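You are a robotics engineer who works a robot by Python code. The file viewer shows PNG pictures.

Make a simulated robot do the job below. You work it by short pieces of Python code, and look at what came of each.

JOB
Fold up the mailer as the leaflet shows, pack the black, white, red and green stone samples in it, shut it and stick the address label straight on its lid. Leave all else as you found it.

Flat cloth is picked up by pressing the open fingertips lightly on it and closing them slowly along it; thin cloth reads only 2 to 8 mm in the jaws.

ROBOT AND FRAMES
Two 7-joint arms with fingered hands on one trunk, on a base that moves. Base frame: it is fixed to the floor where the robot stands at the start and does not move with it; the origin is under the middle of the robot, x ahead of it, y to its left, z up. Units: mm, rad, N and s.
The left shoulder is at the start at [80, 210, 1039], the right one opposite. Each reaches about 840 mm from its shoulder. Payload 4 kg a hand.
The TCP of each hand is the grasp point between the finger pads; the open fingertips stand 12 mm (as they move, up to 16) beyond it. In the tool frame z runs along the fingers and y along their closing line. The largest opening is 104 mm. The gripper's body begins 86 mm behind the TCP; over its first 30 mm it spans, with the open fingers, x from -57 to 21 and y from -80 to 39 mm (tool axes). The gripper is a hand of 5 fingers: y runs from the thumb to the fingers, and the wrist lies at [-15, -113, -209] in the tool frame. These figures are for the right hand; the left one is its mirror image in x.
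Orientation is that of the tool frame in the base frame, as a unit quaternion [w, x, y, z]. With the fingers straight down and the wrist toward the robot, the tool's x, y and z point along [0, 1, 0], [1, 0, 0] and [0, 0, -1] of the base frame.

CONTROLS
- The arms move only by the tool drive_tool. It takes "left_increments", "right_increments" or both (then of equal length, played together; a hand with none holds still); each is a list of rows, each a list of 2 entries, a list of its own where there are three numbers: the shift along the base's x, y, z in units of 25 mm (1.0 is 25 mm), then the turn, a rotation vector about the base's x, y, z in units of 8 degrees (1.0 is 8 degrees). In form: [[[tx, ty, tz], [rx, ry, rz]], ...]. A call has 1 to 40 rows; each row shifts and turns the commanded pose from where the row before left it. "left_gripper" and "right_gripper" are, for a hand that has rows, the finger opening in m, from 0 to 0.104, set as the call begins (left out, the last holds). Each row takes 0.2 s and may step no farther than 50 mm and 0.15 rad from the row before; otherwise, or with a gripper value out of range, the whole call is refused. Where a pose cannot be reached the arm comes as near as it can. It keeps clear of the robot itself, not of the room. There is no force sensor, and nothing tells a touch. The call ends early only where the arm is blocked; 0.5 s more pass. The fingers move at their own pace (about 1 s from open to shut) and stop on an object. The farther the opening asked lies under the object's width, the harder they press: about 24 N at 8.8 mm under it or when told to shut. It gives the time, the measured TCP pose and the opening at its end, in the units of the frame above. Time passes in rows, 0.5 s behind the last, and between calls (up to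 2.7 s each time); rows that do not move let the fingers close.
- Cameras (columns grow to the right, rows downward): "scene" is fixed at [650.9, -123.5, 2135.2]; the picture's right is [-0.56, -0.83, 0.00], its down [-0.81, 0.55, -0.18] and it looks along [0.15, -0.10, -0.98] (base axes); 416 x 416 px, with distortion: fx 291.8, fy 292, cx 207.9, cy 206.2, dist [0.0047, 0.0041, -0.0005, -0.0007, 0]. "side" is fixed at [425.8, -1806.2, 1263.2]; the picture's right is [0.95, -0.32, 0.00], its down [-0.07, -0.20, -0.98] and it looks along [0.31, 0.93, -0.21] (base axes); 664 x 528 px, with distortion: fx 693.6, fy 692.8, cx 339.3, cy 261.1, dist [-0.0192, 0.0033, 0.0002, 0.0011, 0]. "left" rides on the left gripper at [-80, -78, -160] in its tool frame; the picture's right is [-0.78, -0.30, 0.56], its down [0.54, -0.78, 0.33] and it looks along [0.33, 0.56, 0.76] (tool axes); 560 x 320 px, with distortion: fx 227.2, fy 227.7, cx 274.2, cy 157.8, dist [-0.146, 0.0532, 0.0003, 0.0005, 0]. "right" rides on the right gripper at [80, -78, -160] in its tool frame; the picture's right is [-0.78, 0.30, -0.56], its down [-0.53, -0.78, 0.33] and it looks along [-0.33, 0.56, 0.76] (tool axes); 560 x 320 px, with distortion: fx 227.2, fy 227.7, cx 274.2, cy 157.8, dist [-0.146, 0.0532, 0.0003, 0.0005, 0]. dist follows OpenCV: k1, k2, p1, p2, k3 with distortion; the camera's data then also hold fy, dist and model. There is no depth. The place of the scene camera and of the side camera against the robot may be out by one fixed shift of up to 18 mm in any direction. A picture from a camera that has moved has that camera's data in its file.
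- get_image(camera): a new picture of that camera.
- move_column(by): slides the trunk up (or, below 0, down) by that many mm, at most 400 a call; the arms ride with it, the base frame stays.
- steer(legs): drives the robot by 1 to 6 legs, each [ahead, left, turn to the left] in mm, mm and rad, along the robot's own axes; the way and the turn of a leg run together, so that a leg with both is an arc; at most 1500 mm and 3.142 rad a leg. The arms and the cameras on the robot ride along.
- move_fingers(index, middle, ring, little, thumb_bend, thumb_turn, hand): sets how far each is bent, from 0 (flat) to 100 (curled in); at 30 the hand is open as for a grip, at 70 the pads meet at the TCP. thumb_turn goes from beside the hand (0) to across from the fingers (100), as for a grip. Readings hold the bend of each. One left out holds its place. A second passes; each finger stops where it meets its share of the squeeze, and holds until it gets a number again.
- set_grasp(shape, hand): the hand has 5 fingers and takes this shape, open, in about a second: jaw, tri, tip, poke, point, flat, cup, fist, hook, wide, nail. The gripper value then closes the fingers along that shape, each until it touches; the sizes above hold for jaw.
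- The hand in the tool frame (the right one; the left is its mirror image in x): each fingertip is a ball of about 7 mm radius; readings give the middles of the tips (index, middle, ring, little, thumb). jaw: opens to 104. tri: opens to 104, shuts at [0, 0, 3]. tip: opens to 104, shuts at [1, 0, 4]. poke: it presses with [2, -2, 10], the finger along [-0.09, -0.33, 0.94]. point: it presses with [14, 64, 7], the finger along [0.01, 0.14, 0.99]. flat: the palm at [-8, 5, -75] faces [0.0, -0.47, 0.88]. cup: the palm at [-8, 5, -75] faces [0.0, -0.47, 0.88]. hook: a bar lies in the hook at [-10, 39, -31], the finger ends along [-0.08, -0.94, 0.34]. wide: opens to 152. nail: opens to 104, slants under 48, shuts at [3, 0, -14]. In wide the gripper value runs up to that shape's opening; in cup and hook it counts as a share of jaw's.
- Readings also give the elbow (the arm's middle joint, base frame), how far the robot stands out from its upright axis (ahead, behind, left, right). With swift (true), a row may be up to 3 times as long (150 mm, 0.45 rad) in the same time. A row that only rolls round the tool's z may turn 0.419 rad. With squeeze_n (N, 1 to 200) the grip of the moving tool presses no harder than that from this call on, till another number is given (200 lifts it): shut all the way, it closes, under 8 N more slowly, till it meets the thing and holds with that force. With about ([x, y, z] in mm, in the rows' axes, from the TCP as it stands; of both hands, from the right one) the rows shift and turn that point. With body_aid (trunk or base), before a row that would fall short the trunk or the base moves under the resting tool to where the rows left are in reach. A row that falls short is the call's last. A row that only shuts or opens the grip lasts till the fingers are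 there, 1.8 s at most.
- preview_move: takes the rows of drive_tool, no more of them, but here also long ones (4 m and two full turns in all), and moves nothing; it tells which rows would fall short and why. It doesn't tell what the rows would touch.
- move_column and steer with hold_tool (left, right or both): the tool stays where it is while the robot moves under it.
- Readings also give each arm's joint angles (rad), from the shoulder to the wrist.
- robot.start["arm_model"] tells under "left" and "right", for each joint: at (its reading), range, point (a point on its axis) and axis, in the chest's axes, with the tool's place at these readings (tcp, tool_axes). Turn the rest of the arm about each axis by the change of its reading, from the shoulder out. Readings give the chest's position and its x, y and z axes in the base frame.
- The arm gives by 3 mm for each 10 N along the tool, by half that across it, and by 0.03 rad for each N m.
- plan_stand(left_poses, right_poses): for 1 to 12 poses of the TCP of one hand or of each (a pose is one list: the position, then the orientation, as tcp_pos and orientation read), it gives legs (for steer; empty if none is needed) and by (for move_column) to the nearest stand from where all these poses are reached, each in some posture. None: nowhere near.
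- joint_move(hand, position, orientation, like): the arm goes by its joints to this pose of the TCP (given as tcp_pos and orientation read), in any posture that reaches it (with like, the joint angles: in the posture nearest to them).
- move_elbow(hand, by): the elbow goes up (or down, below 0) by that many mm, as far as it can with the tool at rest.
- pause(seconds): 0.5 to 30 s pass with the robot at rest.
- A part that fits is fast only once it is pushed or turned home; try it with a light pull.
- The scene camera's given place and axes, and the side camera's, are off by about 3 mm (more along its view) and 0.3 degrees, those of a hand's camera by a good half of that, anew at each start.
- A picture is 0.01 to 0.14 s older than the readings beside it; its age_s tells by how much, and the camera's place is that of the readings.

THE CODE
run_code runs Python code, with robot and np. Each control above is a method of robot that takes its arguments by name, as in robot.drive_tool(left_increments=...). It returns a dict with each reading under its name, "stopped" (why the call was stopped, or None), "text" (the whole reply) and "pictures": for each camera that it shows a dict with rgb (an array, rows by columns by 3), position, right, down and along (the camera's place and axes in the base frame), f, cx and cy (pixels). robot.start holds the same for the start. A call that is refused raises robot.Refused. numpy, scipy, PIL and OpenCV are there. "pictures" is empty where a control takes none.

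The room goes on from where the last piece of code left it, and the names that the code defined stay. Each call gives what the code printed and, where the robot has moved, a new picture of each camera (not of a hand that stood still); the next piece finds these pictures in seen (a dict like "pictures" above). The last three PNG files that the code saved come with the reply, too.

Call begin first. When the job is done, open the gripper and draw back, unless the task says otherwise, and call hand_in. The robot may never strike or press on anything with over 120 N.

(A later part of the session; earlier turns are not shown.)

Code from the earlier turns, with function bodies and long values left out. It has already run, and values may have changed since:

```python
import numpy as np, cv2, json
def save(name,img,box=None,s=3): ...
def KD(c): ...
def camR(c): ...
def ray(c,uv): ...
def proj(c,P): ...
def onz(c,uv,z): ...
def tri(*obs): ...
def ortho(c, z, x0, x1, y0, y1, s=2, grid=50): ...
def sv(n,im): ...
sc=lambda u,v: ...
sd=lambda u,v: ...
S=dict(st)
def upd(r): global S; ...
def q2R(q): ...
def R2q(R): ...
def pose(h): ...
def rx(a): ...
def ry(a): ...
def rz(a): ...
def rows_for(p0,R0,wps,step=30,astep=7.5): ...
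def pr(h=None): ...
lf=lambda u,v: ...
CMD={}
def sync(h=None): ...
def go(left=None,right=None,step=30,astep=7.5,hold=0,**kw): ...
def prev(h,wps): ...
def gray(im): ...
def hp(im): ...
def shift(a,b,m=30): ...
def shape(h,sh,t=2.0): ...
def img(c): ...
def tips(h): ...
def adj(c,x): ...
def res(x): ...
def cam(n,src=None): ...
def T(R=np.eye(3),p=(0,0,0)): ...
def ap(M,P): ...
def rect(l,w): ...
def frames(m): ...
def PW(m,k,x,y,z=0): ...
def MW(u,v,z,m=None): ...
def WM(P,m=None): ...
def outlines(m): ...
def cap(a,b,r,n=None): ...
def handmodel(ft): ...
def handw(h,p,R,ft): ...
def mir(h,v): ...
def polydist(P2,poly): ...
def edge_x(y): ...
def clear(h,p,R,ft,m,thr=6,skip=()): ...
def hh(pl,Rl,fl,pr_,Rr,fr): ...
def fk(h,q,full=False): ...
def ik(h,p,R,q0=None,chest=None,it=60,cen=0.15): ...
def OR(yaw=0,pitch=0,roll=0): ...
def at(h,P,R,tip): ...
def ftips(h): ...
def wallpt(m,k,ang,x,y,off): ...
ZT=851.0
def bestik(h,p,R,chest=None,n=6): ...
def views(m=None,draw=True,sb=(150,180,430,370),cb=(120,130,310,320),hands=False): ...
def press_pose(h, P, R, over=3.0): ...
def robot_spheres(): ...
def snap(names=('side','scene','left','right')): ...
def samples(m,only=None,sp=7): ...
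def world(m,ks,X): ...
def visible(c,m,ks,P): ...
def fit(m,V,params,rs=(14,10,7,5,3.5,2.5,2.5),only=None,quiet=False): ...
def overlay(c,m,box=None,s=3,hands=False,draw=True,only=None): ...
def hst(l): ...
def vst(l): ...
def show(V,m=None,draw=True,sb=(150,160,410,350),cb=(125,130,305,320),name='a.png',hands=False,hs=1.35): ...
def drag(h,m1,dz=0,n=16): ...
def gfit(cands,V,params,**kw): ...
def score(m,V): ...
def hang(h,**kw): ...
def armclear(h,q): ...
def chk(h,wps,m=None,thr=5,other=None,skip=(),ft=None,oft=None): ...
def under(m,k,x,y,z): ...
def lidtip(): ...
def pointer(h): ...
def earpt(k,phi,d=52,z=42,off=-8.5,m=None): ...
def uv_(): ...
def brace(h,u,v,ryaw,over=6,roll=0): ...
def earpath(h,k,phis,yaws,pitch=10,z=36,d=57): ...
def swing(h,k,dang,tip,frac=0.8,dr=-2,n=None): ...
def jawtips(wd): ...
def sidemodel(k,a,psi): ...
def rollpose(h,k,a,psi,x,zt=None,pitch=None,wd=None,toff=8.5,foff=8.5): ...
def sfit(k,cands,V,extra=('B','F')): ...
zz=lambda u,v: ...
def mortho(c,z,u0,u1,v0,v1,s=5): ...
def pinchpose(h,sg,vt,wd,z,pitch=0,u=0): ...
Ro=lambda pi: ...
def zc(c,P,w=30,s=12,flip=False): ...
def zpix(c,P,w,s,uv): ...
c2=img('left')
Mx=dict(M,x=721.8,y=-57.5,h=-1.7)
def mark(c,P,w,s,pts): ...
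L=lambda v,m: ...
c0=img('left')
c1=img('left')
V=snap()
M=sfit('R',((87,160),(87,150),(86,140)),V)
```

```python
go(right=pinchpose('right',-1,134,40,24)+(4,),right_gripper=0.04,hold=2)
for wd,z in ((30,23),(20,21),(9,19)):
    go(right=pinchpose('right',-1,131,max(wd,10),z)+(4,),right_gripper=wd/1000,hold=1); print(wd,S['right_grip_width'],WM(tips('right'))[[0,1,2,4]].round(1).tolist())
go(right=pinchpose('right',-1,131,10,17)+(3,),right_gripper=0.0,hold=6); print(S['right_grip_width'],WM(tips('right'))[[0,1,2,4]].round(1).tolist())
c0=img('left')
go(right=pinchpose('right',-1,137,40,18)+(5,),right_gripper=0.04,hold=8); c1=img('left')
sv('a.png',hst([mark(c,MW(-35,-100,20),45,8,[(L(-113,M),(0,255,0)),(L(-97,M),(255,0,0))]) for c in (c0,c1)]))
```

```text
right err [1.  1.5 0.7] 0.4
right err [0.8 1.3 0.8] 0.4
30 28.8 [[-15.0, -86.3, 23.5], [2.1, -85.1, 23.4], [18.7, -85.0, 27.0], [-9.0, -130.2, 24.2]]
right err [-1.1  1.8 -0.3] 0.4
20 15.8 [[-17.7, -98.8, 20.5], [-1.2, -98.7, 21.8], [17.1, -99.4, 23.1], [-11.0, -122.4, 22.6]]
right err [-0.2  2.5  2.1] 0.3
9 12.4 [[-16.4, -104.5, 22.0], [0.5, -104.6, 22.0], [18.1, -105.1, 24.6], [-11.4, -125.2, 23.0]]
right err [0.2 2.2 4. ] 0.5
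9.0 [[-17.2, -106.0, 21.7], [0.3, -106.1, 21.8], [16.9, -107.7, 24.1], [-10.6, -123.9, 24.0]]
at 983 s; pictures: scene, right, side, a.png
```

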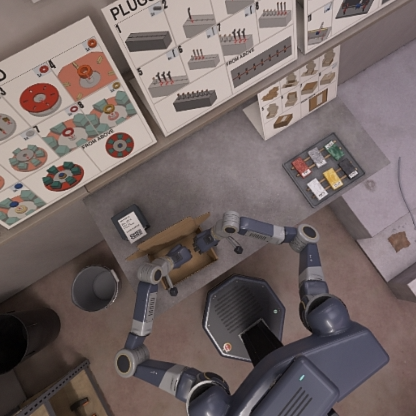

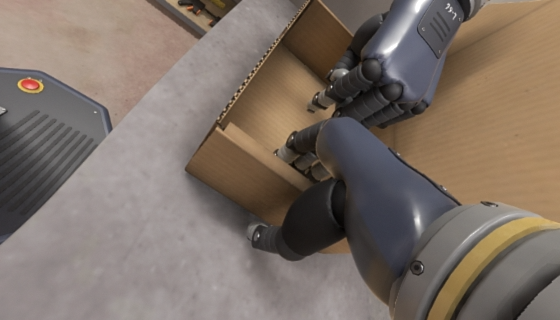

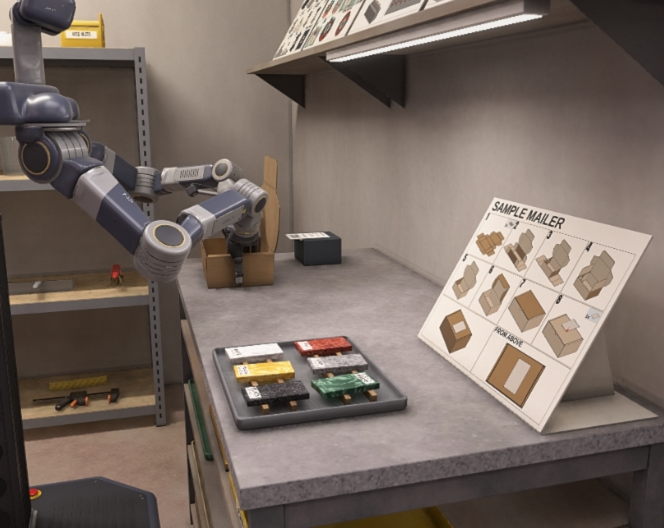

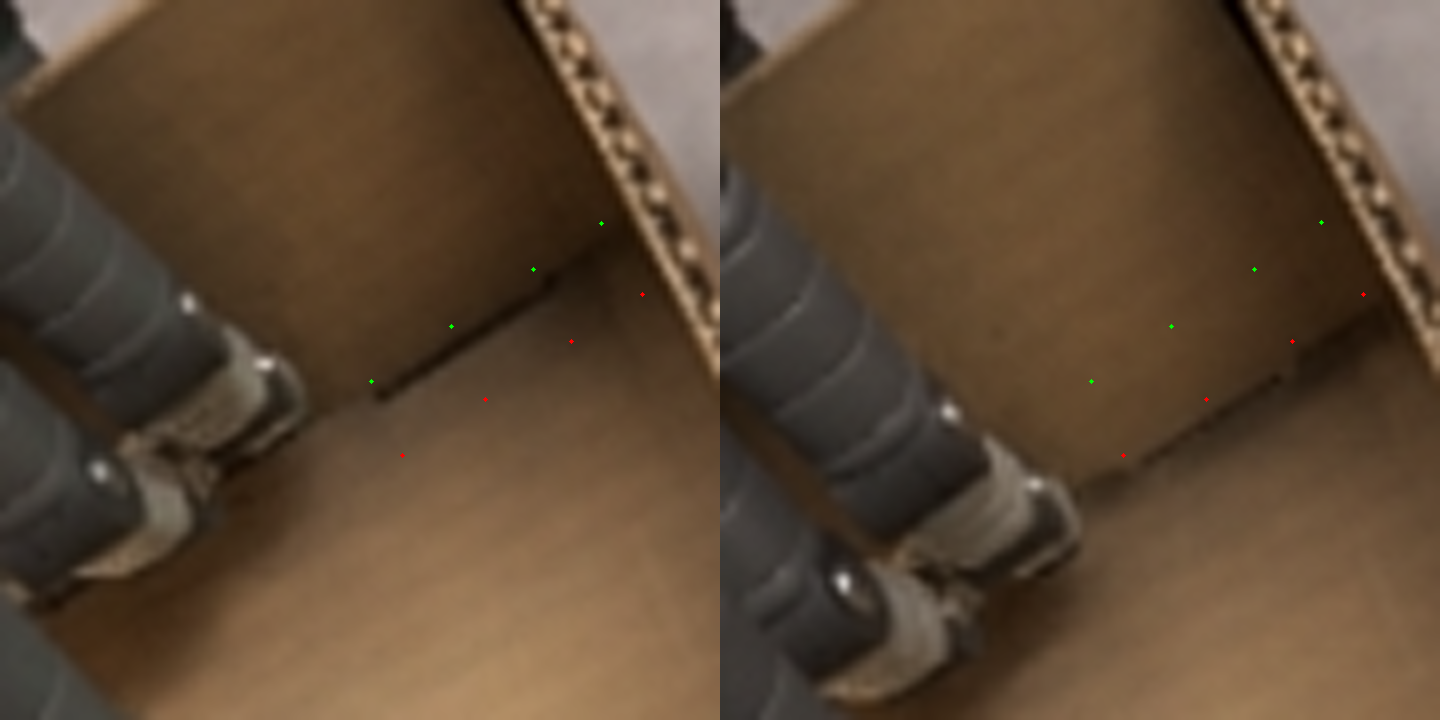

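```python
p,R=CMD['right']; pl,Rl=CMD['left']
go(right=[(p+[0,0,100],R),(p+[-20,-70,130],R)],left=[(pl+[0,0,75],Rl),(MW(-20,190,150),Rl)],step=14)
V=snap(); M=sfit('R',((88,163),),V)
def campose(h,C,R): return (np.array(C)-R@mir(h,[80,-78,-160]),R)
wr=campose('right',MW(-170,-118,96),OR(M['h']+10,70)); wl=campose('left',MW(-170,118,96),OR(M['h']-10,70))
print(WM(wr[0]),WM(wl[0])); chk('right',[wr],other=wl,thr=15); chk('left',[wl],other=wr,thr=15)
print(prev('right',[wr])); print(prev('left',[wl]))
```

```text
right err [0.5 1.9 1. ] 0.4
best 0.847 {'x': 722.8, 'y': -50.2, 'h': -4.6, 'R': 90.3, 'R3': 79.0, 'B': 87.2, 'F': 90.4}
psi 160.5
[  18.2 -166.   114.6] [ 18.2 166.  114.6]
0 [ 728. -217.  966.] ik 0.0 0.41 arm 60 hh 183 {}
0 [754. 114. 966.] ik 0.0 0.53 arm 46 hh 183 {}
every row is in reach
right fingertips at the last pose, as now bent (base frame): [[741.0, -209.0, 990.0], [741.0, -226.0, 991.0], [740.0, -242.0, 992.0], [731.0, -259.0, 999.0], [721.0, -217.0, 939.0]]
every row is in reach
left fingertips at the last pose, as now bent (base frame): [[757.0, 111.0, 965.0], [712.0, 134.0, 977.0], [708.0, 151.0, 977.0], [704.0, 165.0, 978.0], [714.0, 118.0, 976.0]]
at 988 s; pictures: scene, right, left, side
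```

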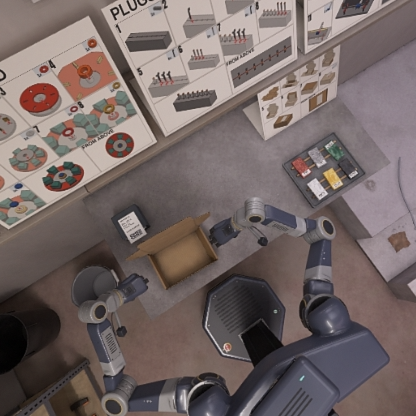

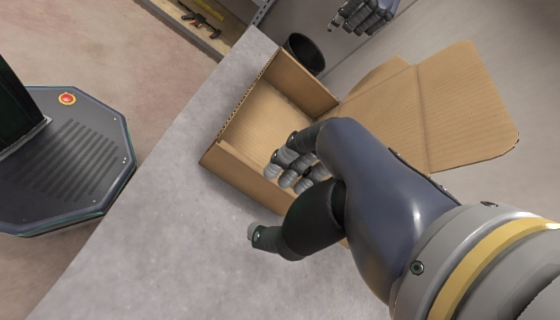

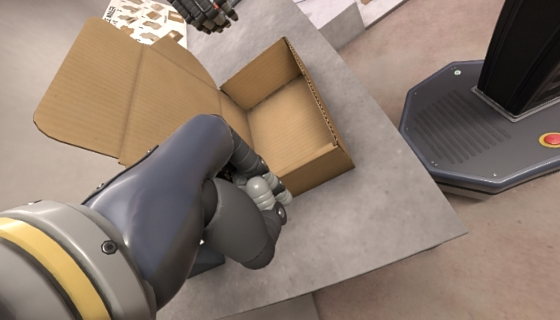

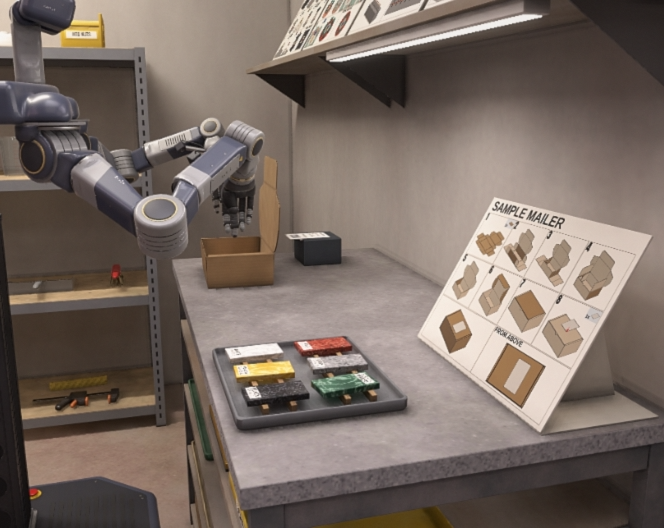

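```python
wr=campose('right',MW(-155,-118,94),OR(M['h']+4,68)); wl=campose('left',MW(-155,118,94),OR(M['h']-4,68))
chk('right',[wr],other=wl,thr=15); chk('left',[wl],other=wr,thr=15)
go(right=[(wr[0]+[-20,-10,40],wr[1]),wr],left=[(wl[0]+[-20,10,40],wl[1]),wl],step=12,astep=6); upd(robot.pause(seconds=1))
V=snap(); M=sfit('R',((88,163),),V)
def rect_view(c,u,v0,v1,z0,z1,s=14,flip=False):
    vs=v1-np.arange(int((v1-v0)*s))/s; zs=z1-np.arange(int((z1-z0)*s))/s; Z,W=np.meshgrid(zs,vs,indexing='ij')
    P=MW(u,0,0)+np.c_[np.zeros(Z.size),W.ravel(),Z.ravel()]@rz(M['h']).T
    uv=proj(c,P).astype(np.float32); im=cv2.remap(c['rgb'],uv[:,0].reshape(Z.shape),uv[:,1].reshape(Z.shape),cv2.INTER_CUBIC)
    im=(im[:,::-1] if flip else im).copy()
    for z in np.arange(np.ceil(z0/5)*5,z1,5): q=int((z1-z)*s); cv2.line(im,(0,q),(10,q),(0,255,255),1); cv2.putText(im,str(int(z)),(12,q+4),0,0.4,(0,255,255),1)
    for v in np.arange(np.ceil(v0/5)*5,v1,5): q=int(((v-v0) if flip else (v1-v))*s); cv2.line(im,(q,0),(q,10),(0,255,255),1); cv2.putText(im,str(int(v)),(q-12,24),0,0.4,(0,255,255),1)
    return im
sv('a.png',hst([rect_view(V['left'],-75,95,140,55,100,16,True),rect_view(V['right'],-75,-140,-95,55,100,16)]))
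```

```text
0 [ 736. -237.  957.] ik 0.0 0.4 arm 57 hh 181 {}
0 [765. 132. 957.] ik 0.0 0.52 arm 44 hh 181 {}
right err [1.7 1.7 0.6] 0.6
best 0.821 {'x': 723.5, 'y': -49.9, 'h': -4.3, 'R': 91.1, 'R3': 80.9, 'B': 87.1, 'F': 90.8}
psi 162.4
at 994 s; pictures: scene, right, left, side, a.png
```

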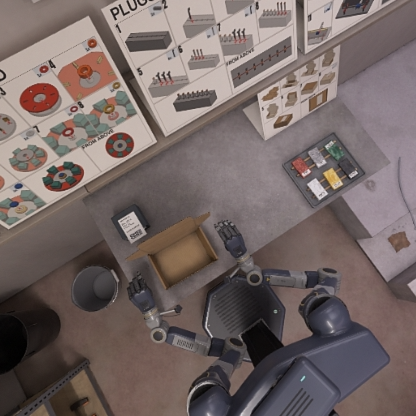

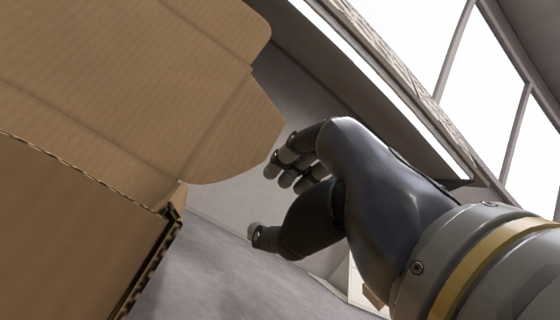

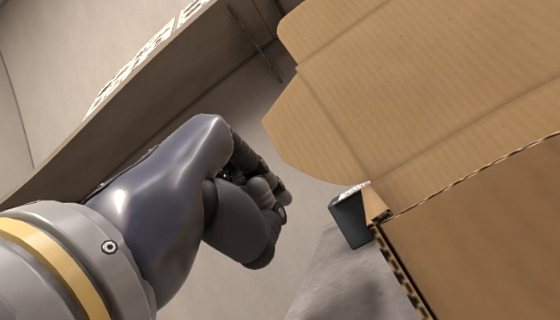

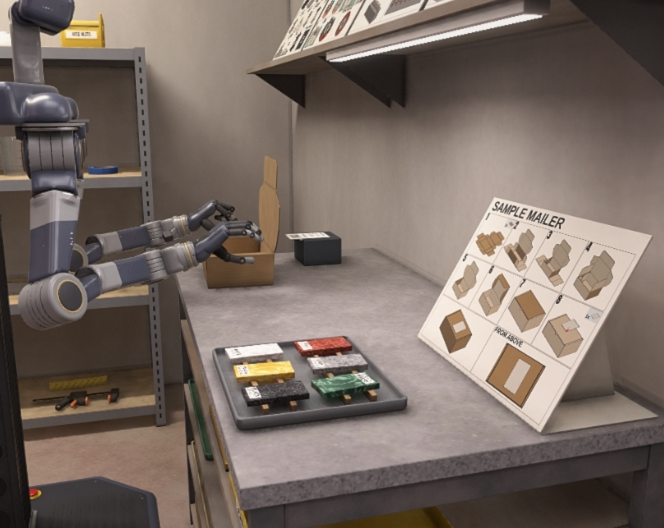

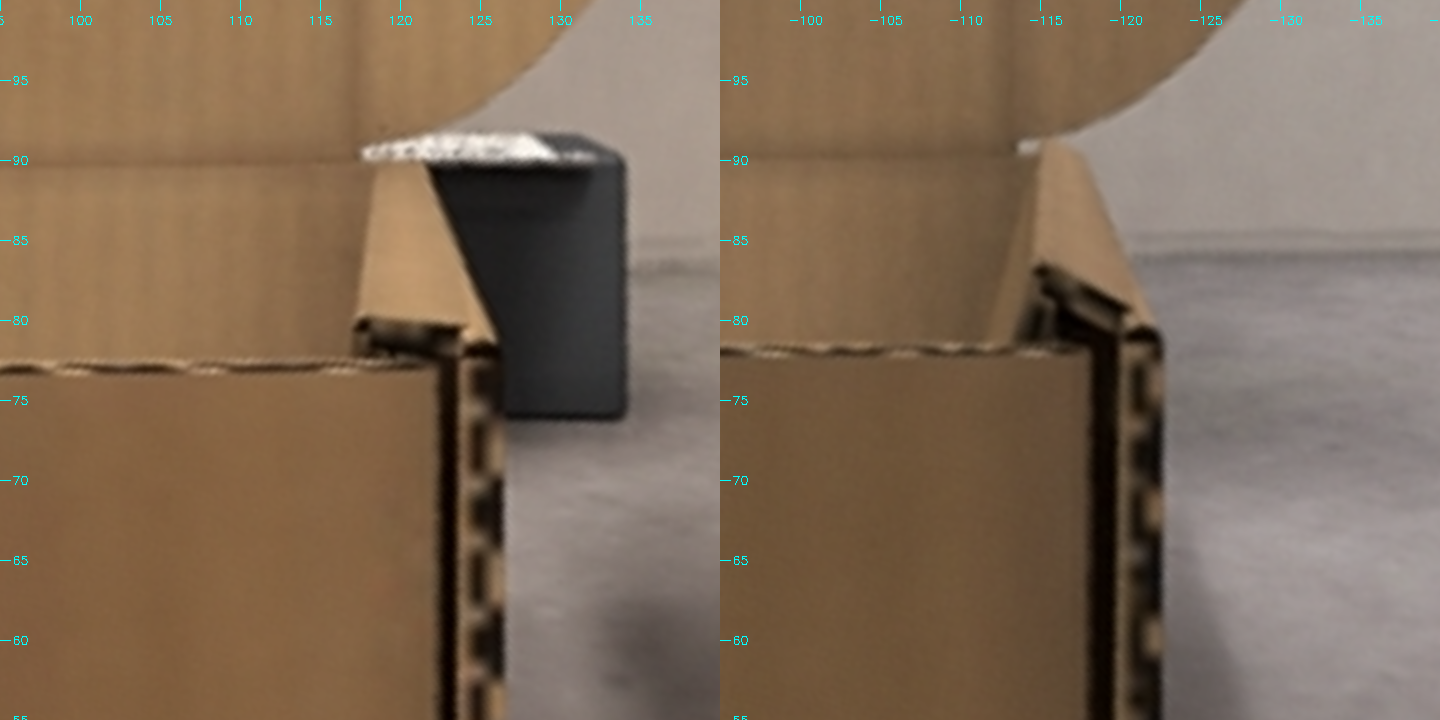

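```python
RIDGE=MW(0,-115,83.5)
p,R=CMD['right']; pl,Rl=CMD['left']
upd(robot.set_grasp(shape='poke',hand='right'))
Rp=OR(M['h']+10,16)
go(right=[(p+[-20,0,50],R),(MW(-25,-120,140),Rp)],left=[(pl+[-20,0,60],Rl),(MW(-10,90,150),OR(M['h']-70,10))],step=14,astep=6,hold=3)
PTr=ftips('right')[0]; print(PTr)
w=at('right',MW(-15,-114,97),Rp,PTr); chk('right',[w],thr=10)
wl=(MW(-5,25,45),OR(M['h']-88,0)); chk('left',[wl],other=w,thr=10)
sync(); go(right=w,left=[(wl[0]+[0,0,70],wl[1]),wl],step=8)
V=snap(); M=gfit([M],V,['x','y','h'],rs=(7,5,3.5,2.5)); print(WM(tips('right'))[0])
sv('a.png',hst([zc(V['left'],MW(-25,-110,55),60,6),zc(V['right'],MW(-30,-116,80),60,6)]))
```

```text
[ 1.8 -0.8  2.9]
0 [ 700. -164.  951.] ik 0.0 0.35 arm 198 hh 154 {'R2:index': 9.3, 'R3:index': 9.3}
0 [720. -25. 896.] ik 0.0 0.6 arm 137 hh 86 {}
left err [-0.4  0.8 -2.2] 0.3
right err [ 1.4 -0.3  1.1] 0.5
best 0.814 {'x': 723.9, 'y': -49.2, 'h': -4.4}
[ -13.6 -114.9   98.1]
at 1005 s; pictures: scene, right, left, side, a.png
```

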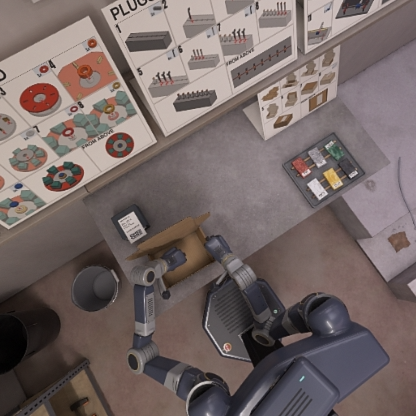

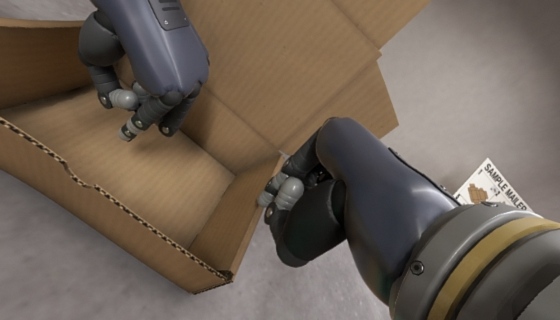

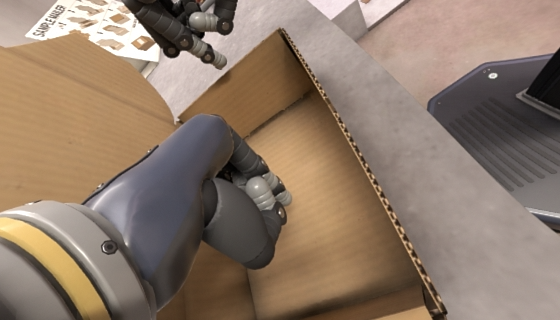

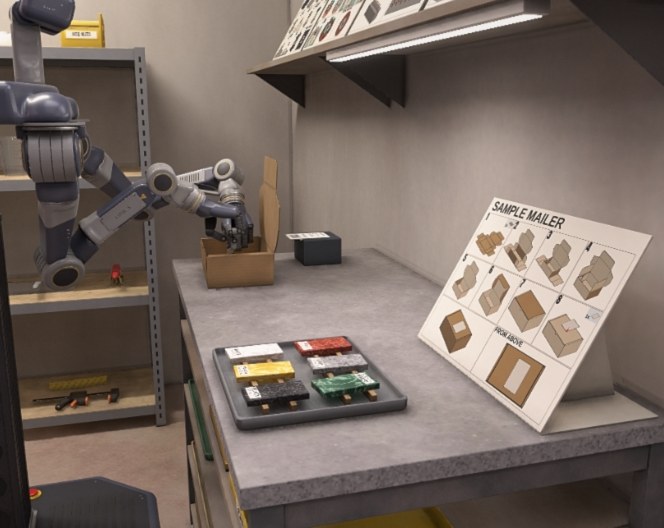

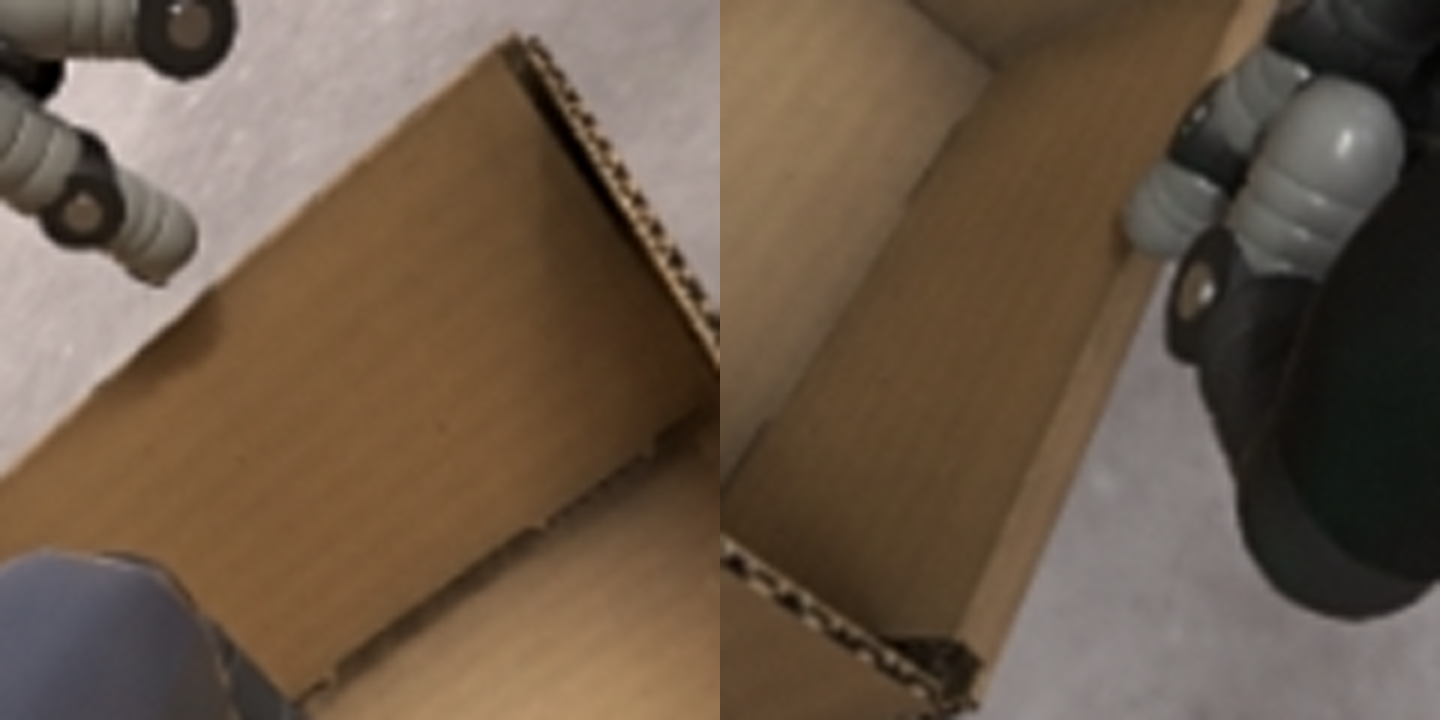

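```python
for q in ((400,262),(247,630),(495,45)): print(WM(onz(V['right'],zpix(V['right'],MW(-30,-116,80),60,6,q),ZT+83)))
for q in ((100,390),(300,222),(505,45)): print(WM(onz(V['left'],zpix(V['left'],MW(-25,-110,55),60,6,q),ZT+83)))
r=tri((V['left'],zpix(V['left'],MW(-25,-110,55),60,6,(155,235))),(V['right'],zpix(V['right'],MW(-30,-116,80),60,6,(450,212)))); print('tip',WM(r[0]),r[1])
```

```text
[ -13.1 -113.6   83. ]
[ -73.6 -115.3   83. ]
[  40.7 -112.9   83. ]
[  14.3 -116.9   83. ]
[ -35.4 -114.3   83. ]
[ -80.4 -115.    83. ]
tip [ -17.4 -110.1  101.6] [0.7, 0.7]
at 1005 s; pictures: none, as the robot has not moved
```

```python
print(WM(onz(V['right'],zpix(V['right'],MW(-30,-116,80),60,6,(450,212)),ZT+98)), WM(tips('right'))[0])
T0=tips('right')[0]
sv('a.png',hst([mark(V['left'],T0,20,16,[([T0],(255,0,0))]),mark(V['right'],T0,20,16,[([T0],(255,0,0)),([MW(u,-114,83) for u in range(-40,10,5)],(0,255,0))])]))
```

```text
[ -12.9 -111.8   98. ] [ -13.6 -114.9   98.1]
at 1005 s; pictures: a.png
```

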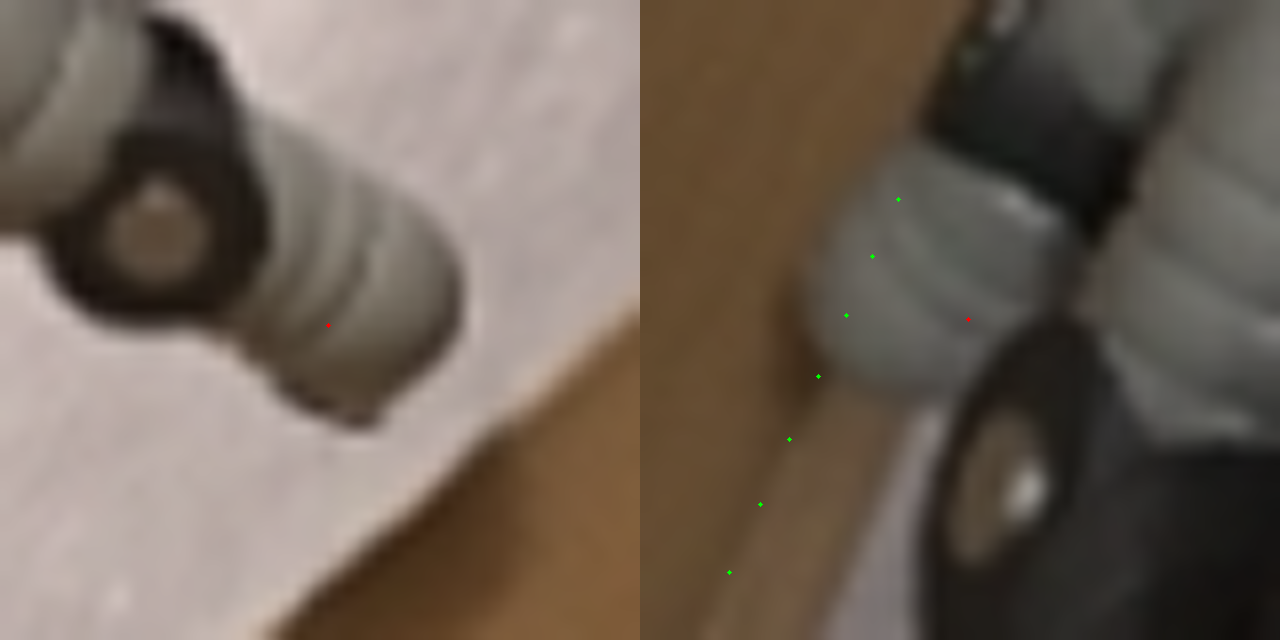

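```python
uu,vv=uv_(); p,R=CMD['right']; p=p-vv*1.0; ims=[]
for dz in (6,11,16,20):
    go(right=(p-[0,0,dz],R),step=2,hold=2); print(dz,WM(tips('right'))[0],S['right_fingertips'][0])
    c=img('left'); ims.append(zc(c,MW(-25,-110,55),60,4))
c=img('right'); sv('a.png',vst([hst(ims[:3]),hst([ims[3],zc(c,MW(-30,-116,80),60,4)])]))
```

```text
6 [ -15.4 -115.6   92.3] [1.8, -0.8, 2.9]
right err [0.8 0.3 3. ] 0.2
11 [ -14.7 -114.8   88.8] [2.4, -1.2, 3.0]
right err [-0.7  1.1  7. ] 0.6
16 [ -13.5 -114.1   88.4] [2.0, 1.5, 3.2]
right err [-1.2  0.8 10.5] 0.9
20 [ -15.6 -115.1   88.3] [1.6, 0.0, 2.3]
at 1010 s; pictures: scene, right, side, a.png
```

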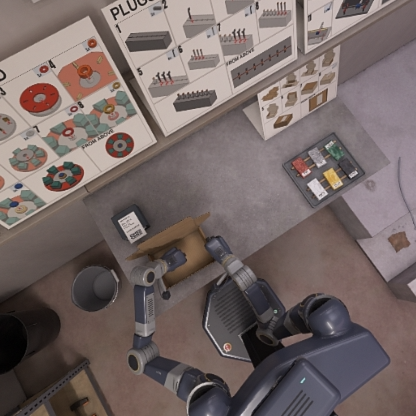

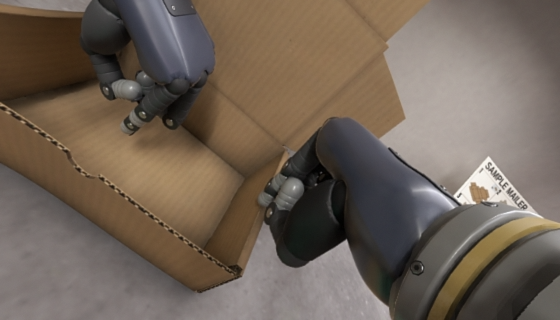

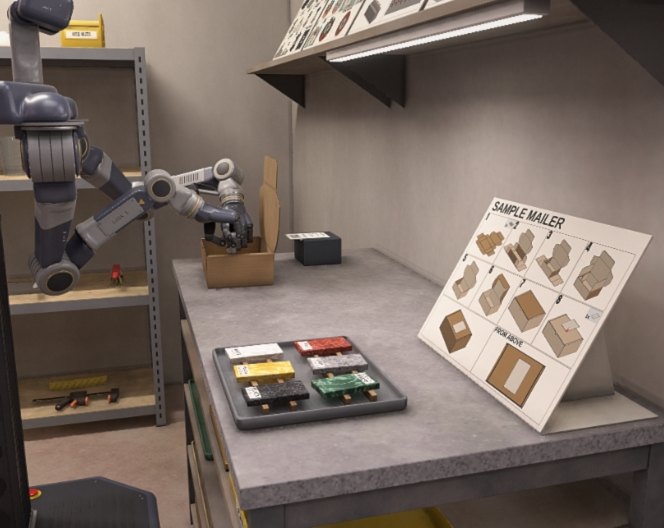

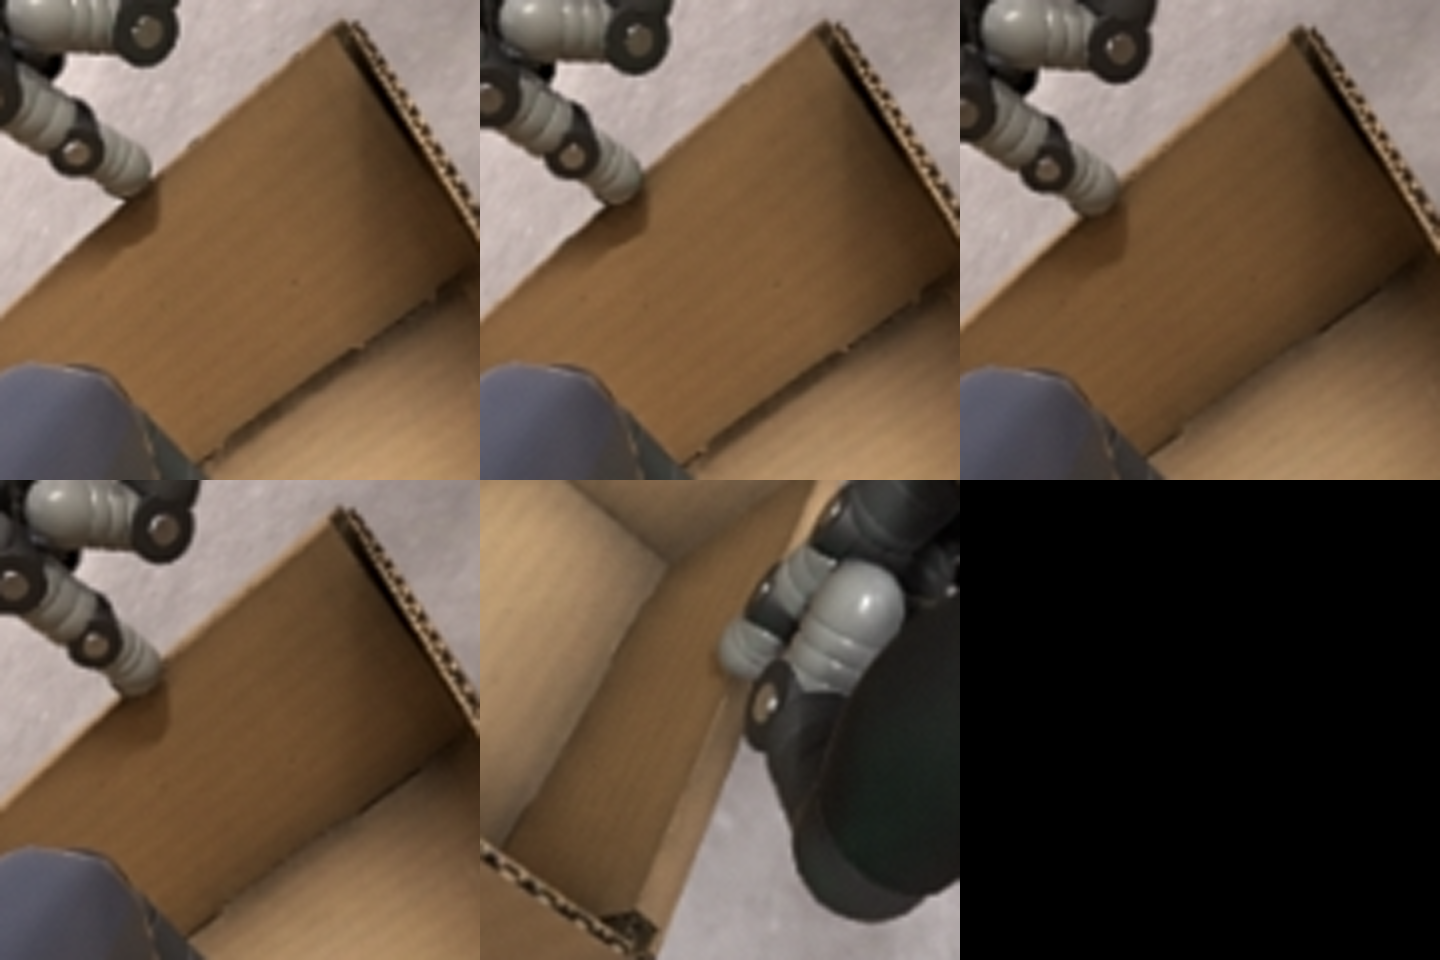

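```python
ims=[]
for i in range(3):
    upd(robot.pause(seconds=30)); print(WM(tips('right'))[0],pose('right')[0]-CMD['right'][0])
ims.append(zc(img('left'),MW(-25,-110,55),60,6))
p,R=CMD['right']; go(right=[(p+[0,0,14],R)],step=2); go(right=[(p+[0,0,45],R)],step=8); upd(robot.pause(seconds=4))
V=snap(); ims.append(zc(V['left'],MW(-25,-110,55),60,6)); sv('a.png',hst(ims))
```

```text
[ -13.4 -113.2   77.1] [ 0.9  0.6 -0.7]
[ -13.4 -113.2   77.1] [ 0.9  0.6 -0.7]
[ -13.4 -113.2   77.1] [ 0.9  0.6 -0.7]
right err [0.6 0.4 1.4] 0.2
at 1107 s; pictures: scene, right, side, a.png
```

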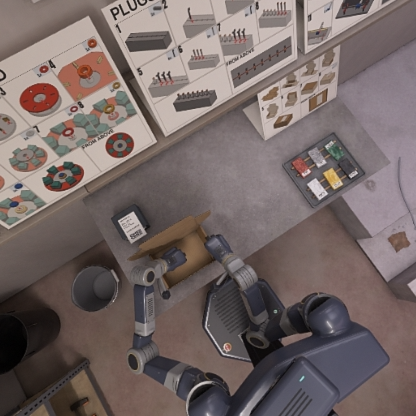

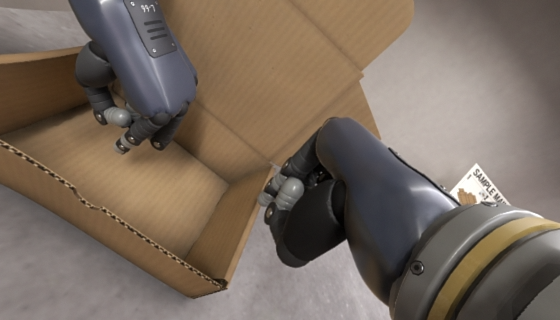

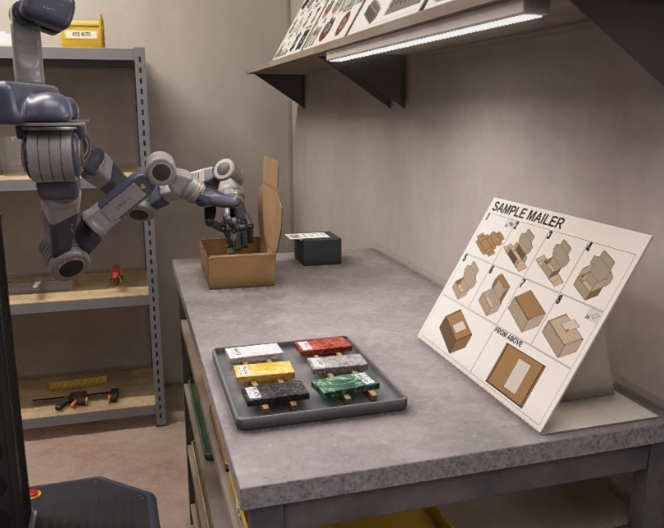

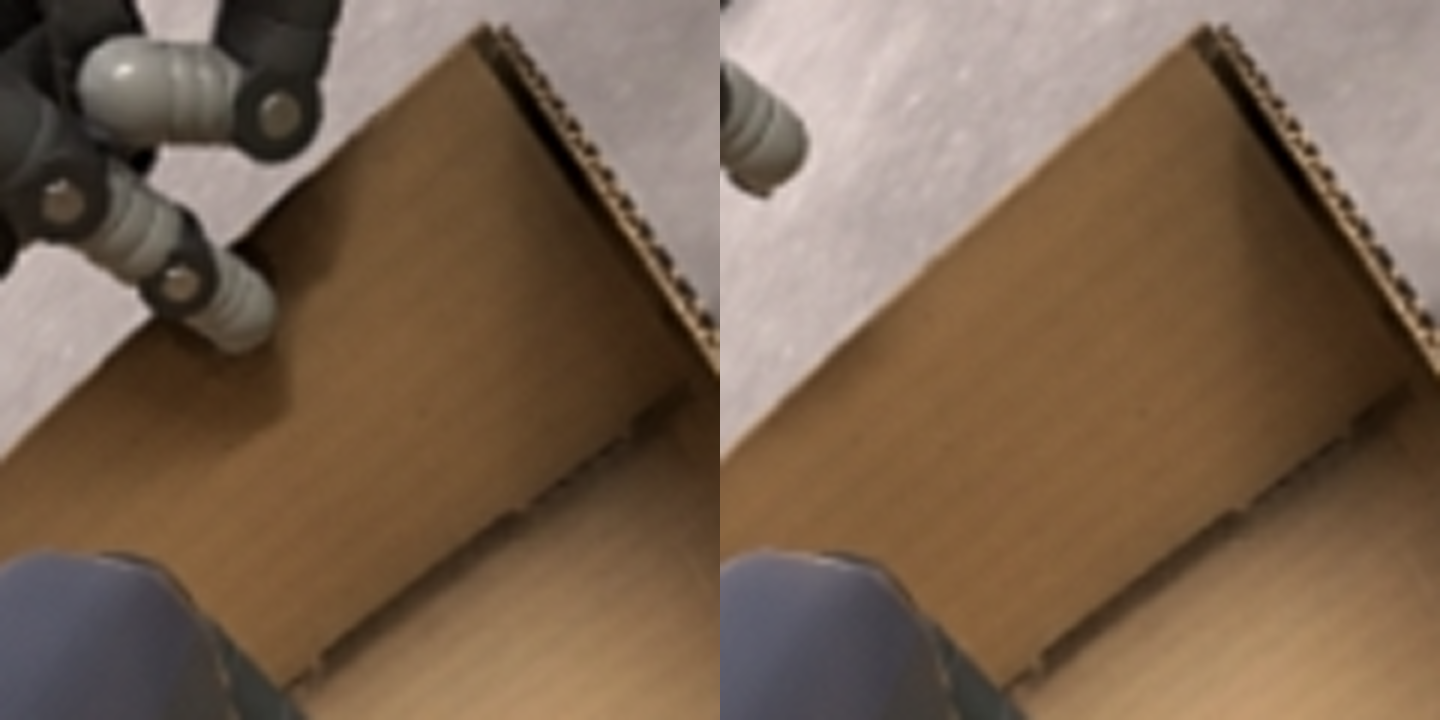

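```python
M0=dict(M); M=gfit([M],V,['x','y','h'],rs=(7,5,3.5,2.5)); uu,vv=uv_()
sync('right'); PTr=np.array([1.8,-0.3,3.0]); Rp=OR(M['h']+10,16)
go(right=at('right',MW(-14,-117,98),Rp,PTr),step=6); c=img('right'); print(WM(tips('right'))[0])
T0=tips('right')[0]
sv('a.png',mark(c,MW(-35,-116,85),45,10,[([T0],(255,0,0)),([MW(u,-114,83) for u in range(-75,45,10)],(0,255,0))]))
```

```text
best 0.812 {'x': 723.0, 'y': -56.3, 'h': -2.9}
[ -14.5 -116.3   98.7]
at 1109 s; pictures: scene, right, side, a.png
```

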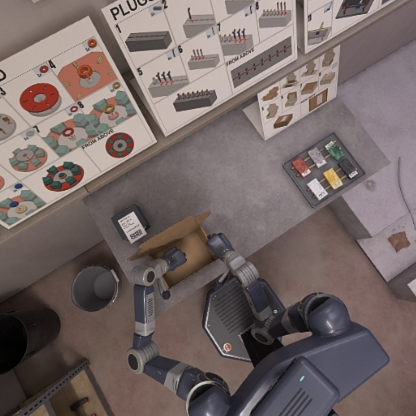

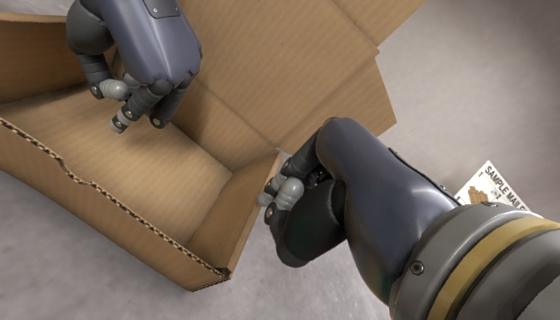

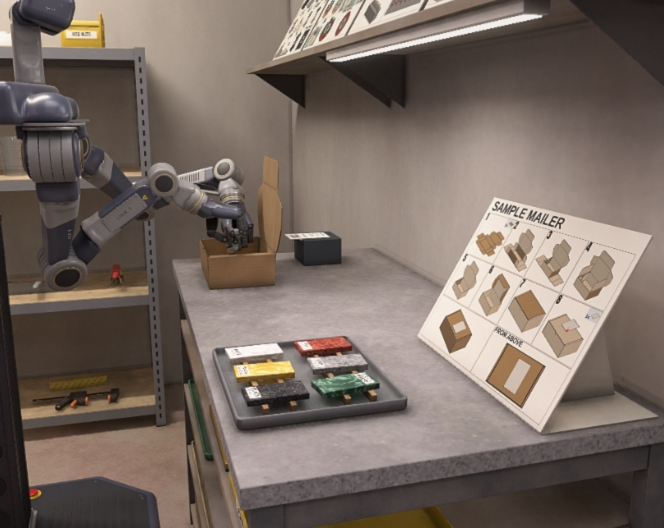

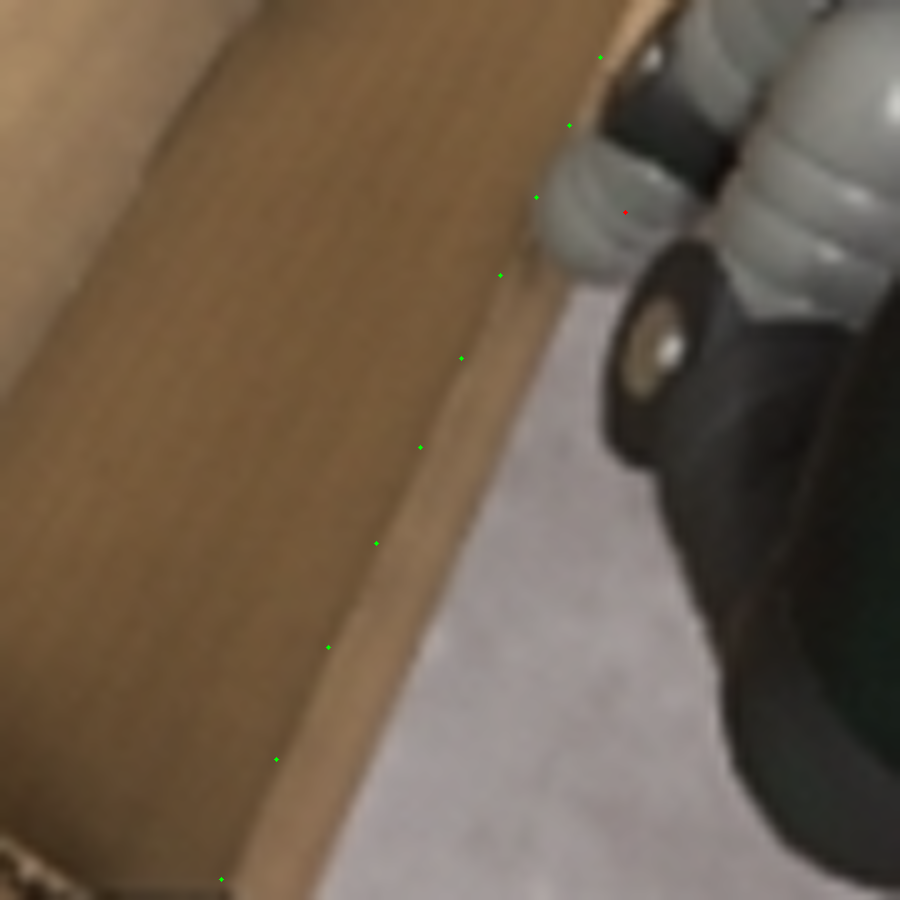

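```python
p,R=CMD['right']; p=p-vv*1.0; ims=[]
for dz in (8,14,19):
    go(right=(p-[0,0,dz],R),step=2); print(dz,WM(tips('right'))[0])
ims.append(zc(img('left'),MW(-25,-110,55),60,4)); rs_=[zc(img('right'),MW(-35,-116,85),40,6)]
for i in range(8):
    upd(robot.pause(seconds=2)); t=WM(tips('right'))[0]; print(t,round(float((pose('right')[0]-CMD['right'][0])[2]),1))
    if t[2]<84: break
    if i in (3,7): ims.append(zc(img('left'),MW(-25,-110,55),60,4)); rs_.append(zc(img('right'),MW(-35,-116,85),40,6))
sv('a.png',vst([hst(ims),hst(rs_)]))
```

```text
8 [ -12.3 -116.    90.8]
right err [0.5 0.6 4.5] 0.5
14 [ -12.1 -117.2   89.3]
right err [-1.2  0.7  8.6] 1.0
19 [ -12.8 -116.9   88.7]
[ -13.5 -117.6   87.4] 8.5
[ -11.9 -117.7   88.1] 9.2
[ -13.  -117.2   88.7] 9.9
[ -13.1 -117.2   88.7] 9.9
[ -13.1 -117.3   88.7] 9.9
[ -13.1 -117.3   88.7] 9.9
[ -13.1 -117.3   88.7] 9.9
[ -13.1 -117.3   88.7] 9.9
at 1128 s; pictures: scene, right, side, a.png
```

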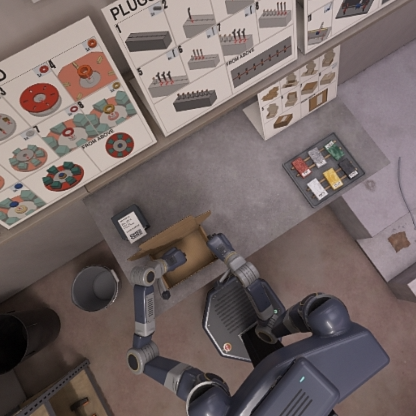

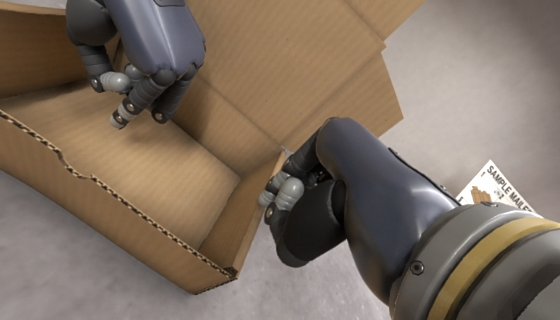

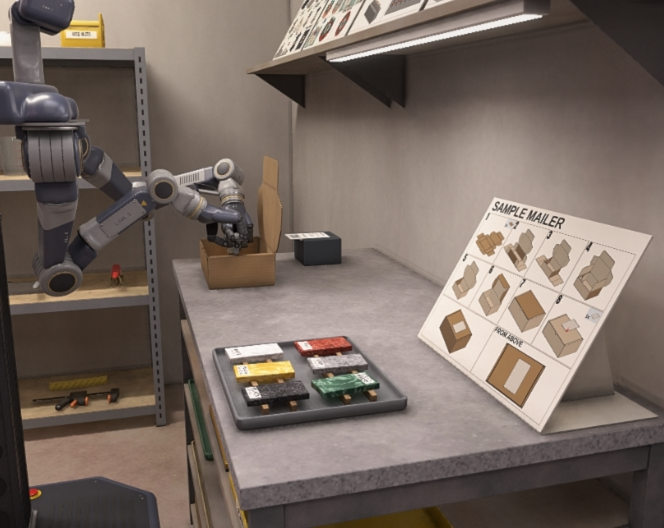

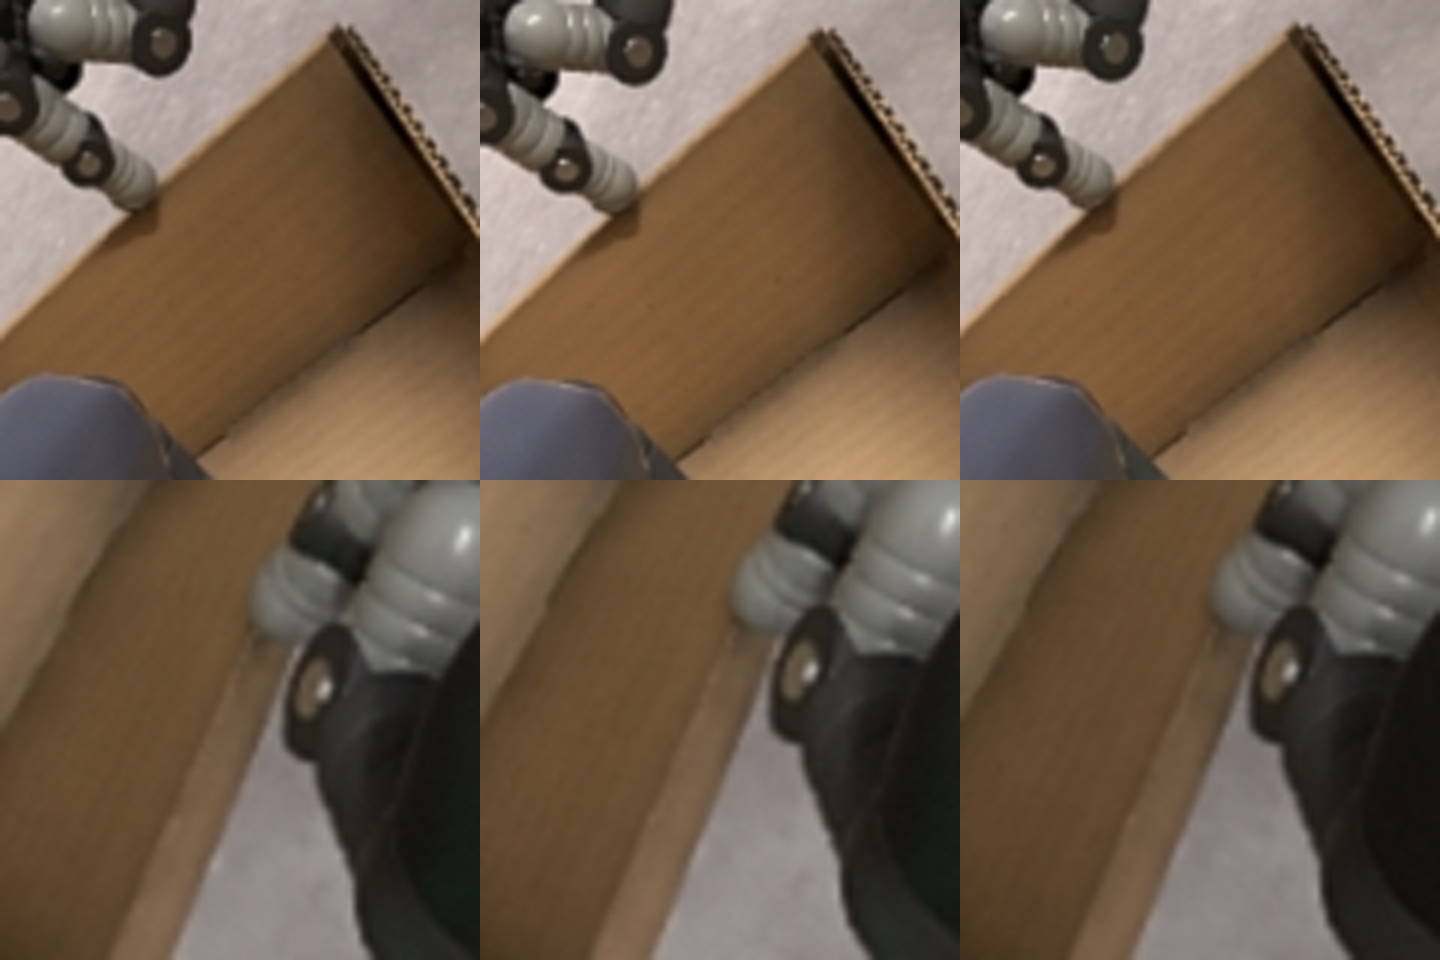

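```python
V=snap(); ML=gfit([dict(M,R=90,R2=90,R3=90)],{'left':V['left']},['x','y','h'],rs=(5,3.5,2.5)); M=gfit([dict(M,R=90,R2=90,R3=90)],V,['x','y','h'],rs=(5,3.5,2.5))
sv('a.png',hst([mortho(V['left'],2.5,-90,90,-135,-85,5),mortho(V['right'],2.5,-90,90,-135,-85,5),zc(V['left'],MW(-25,-110,10),45,10)]))
```

```text
best 0.816 {'x': 721.6, 'y': -55.9, 'h': -3.6}
best 0.822 {'x': 722.9, 'y': -55.5, 'h': -3.0}
at 1128 s; pictures: a.png
```

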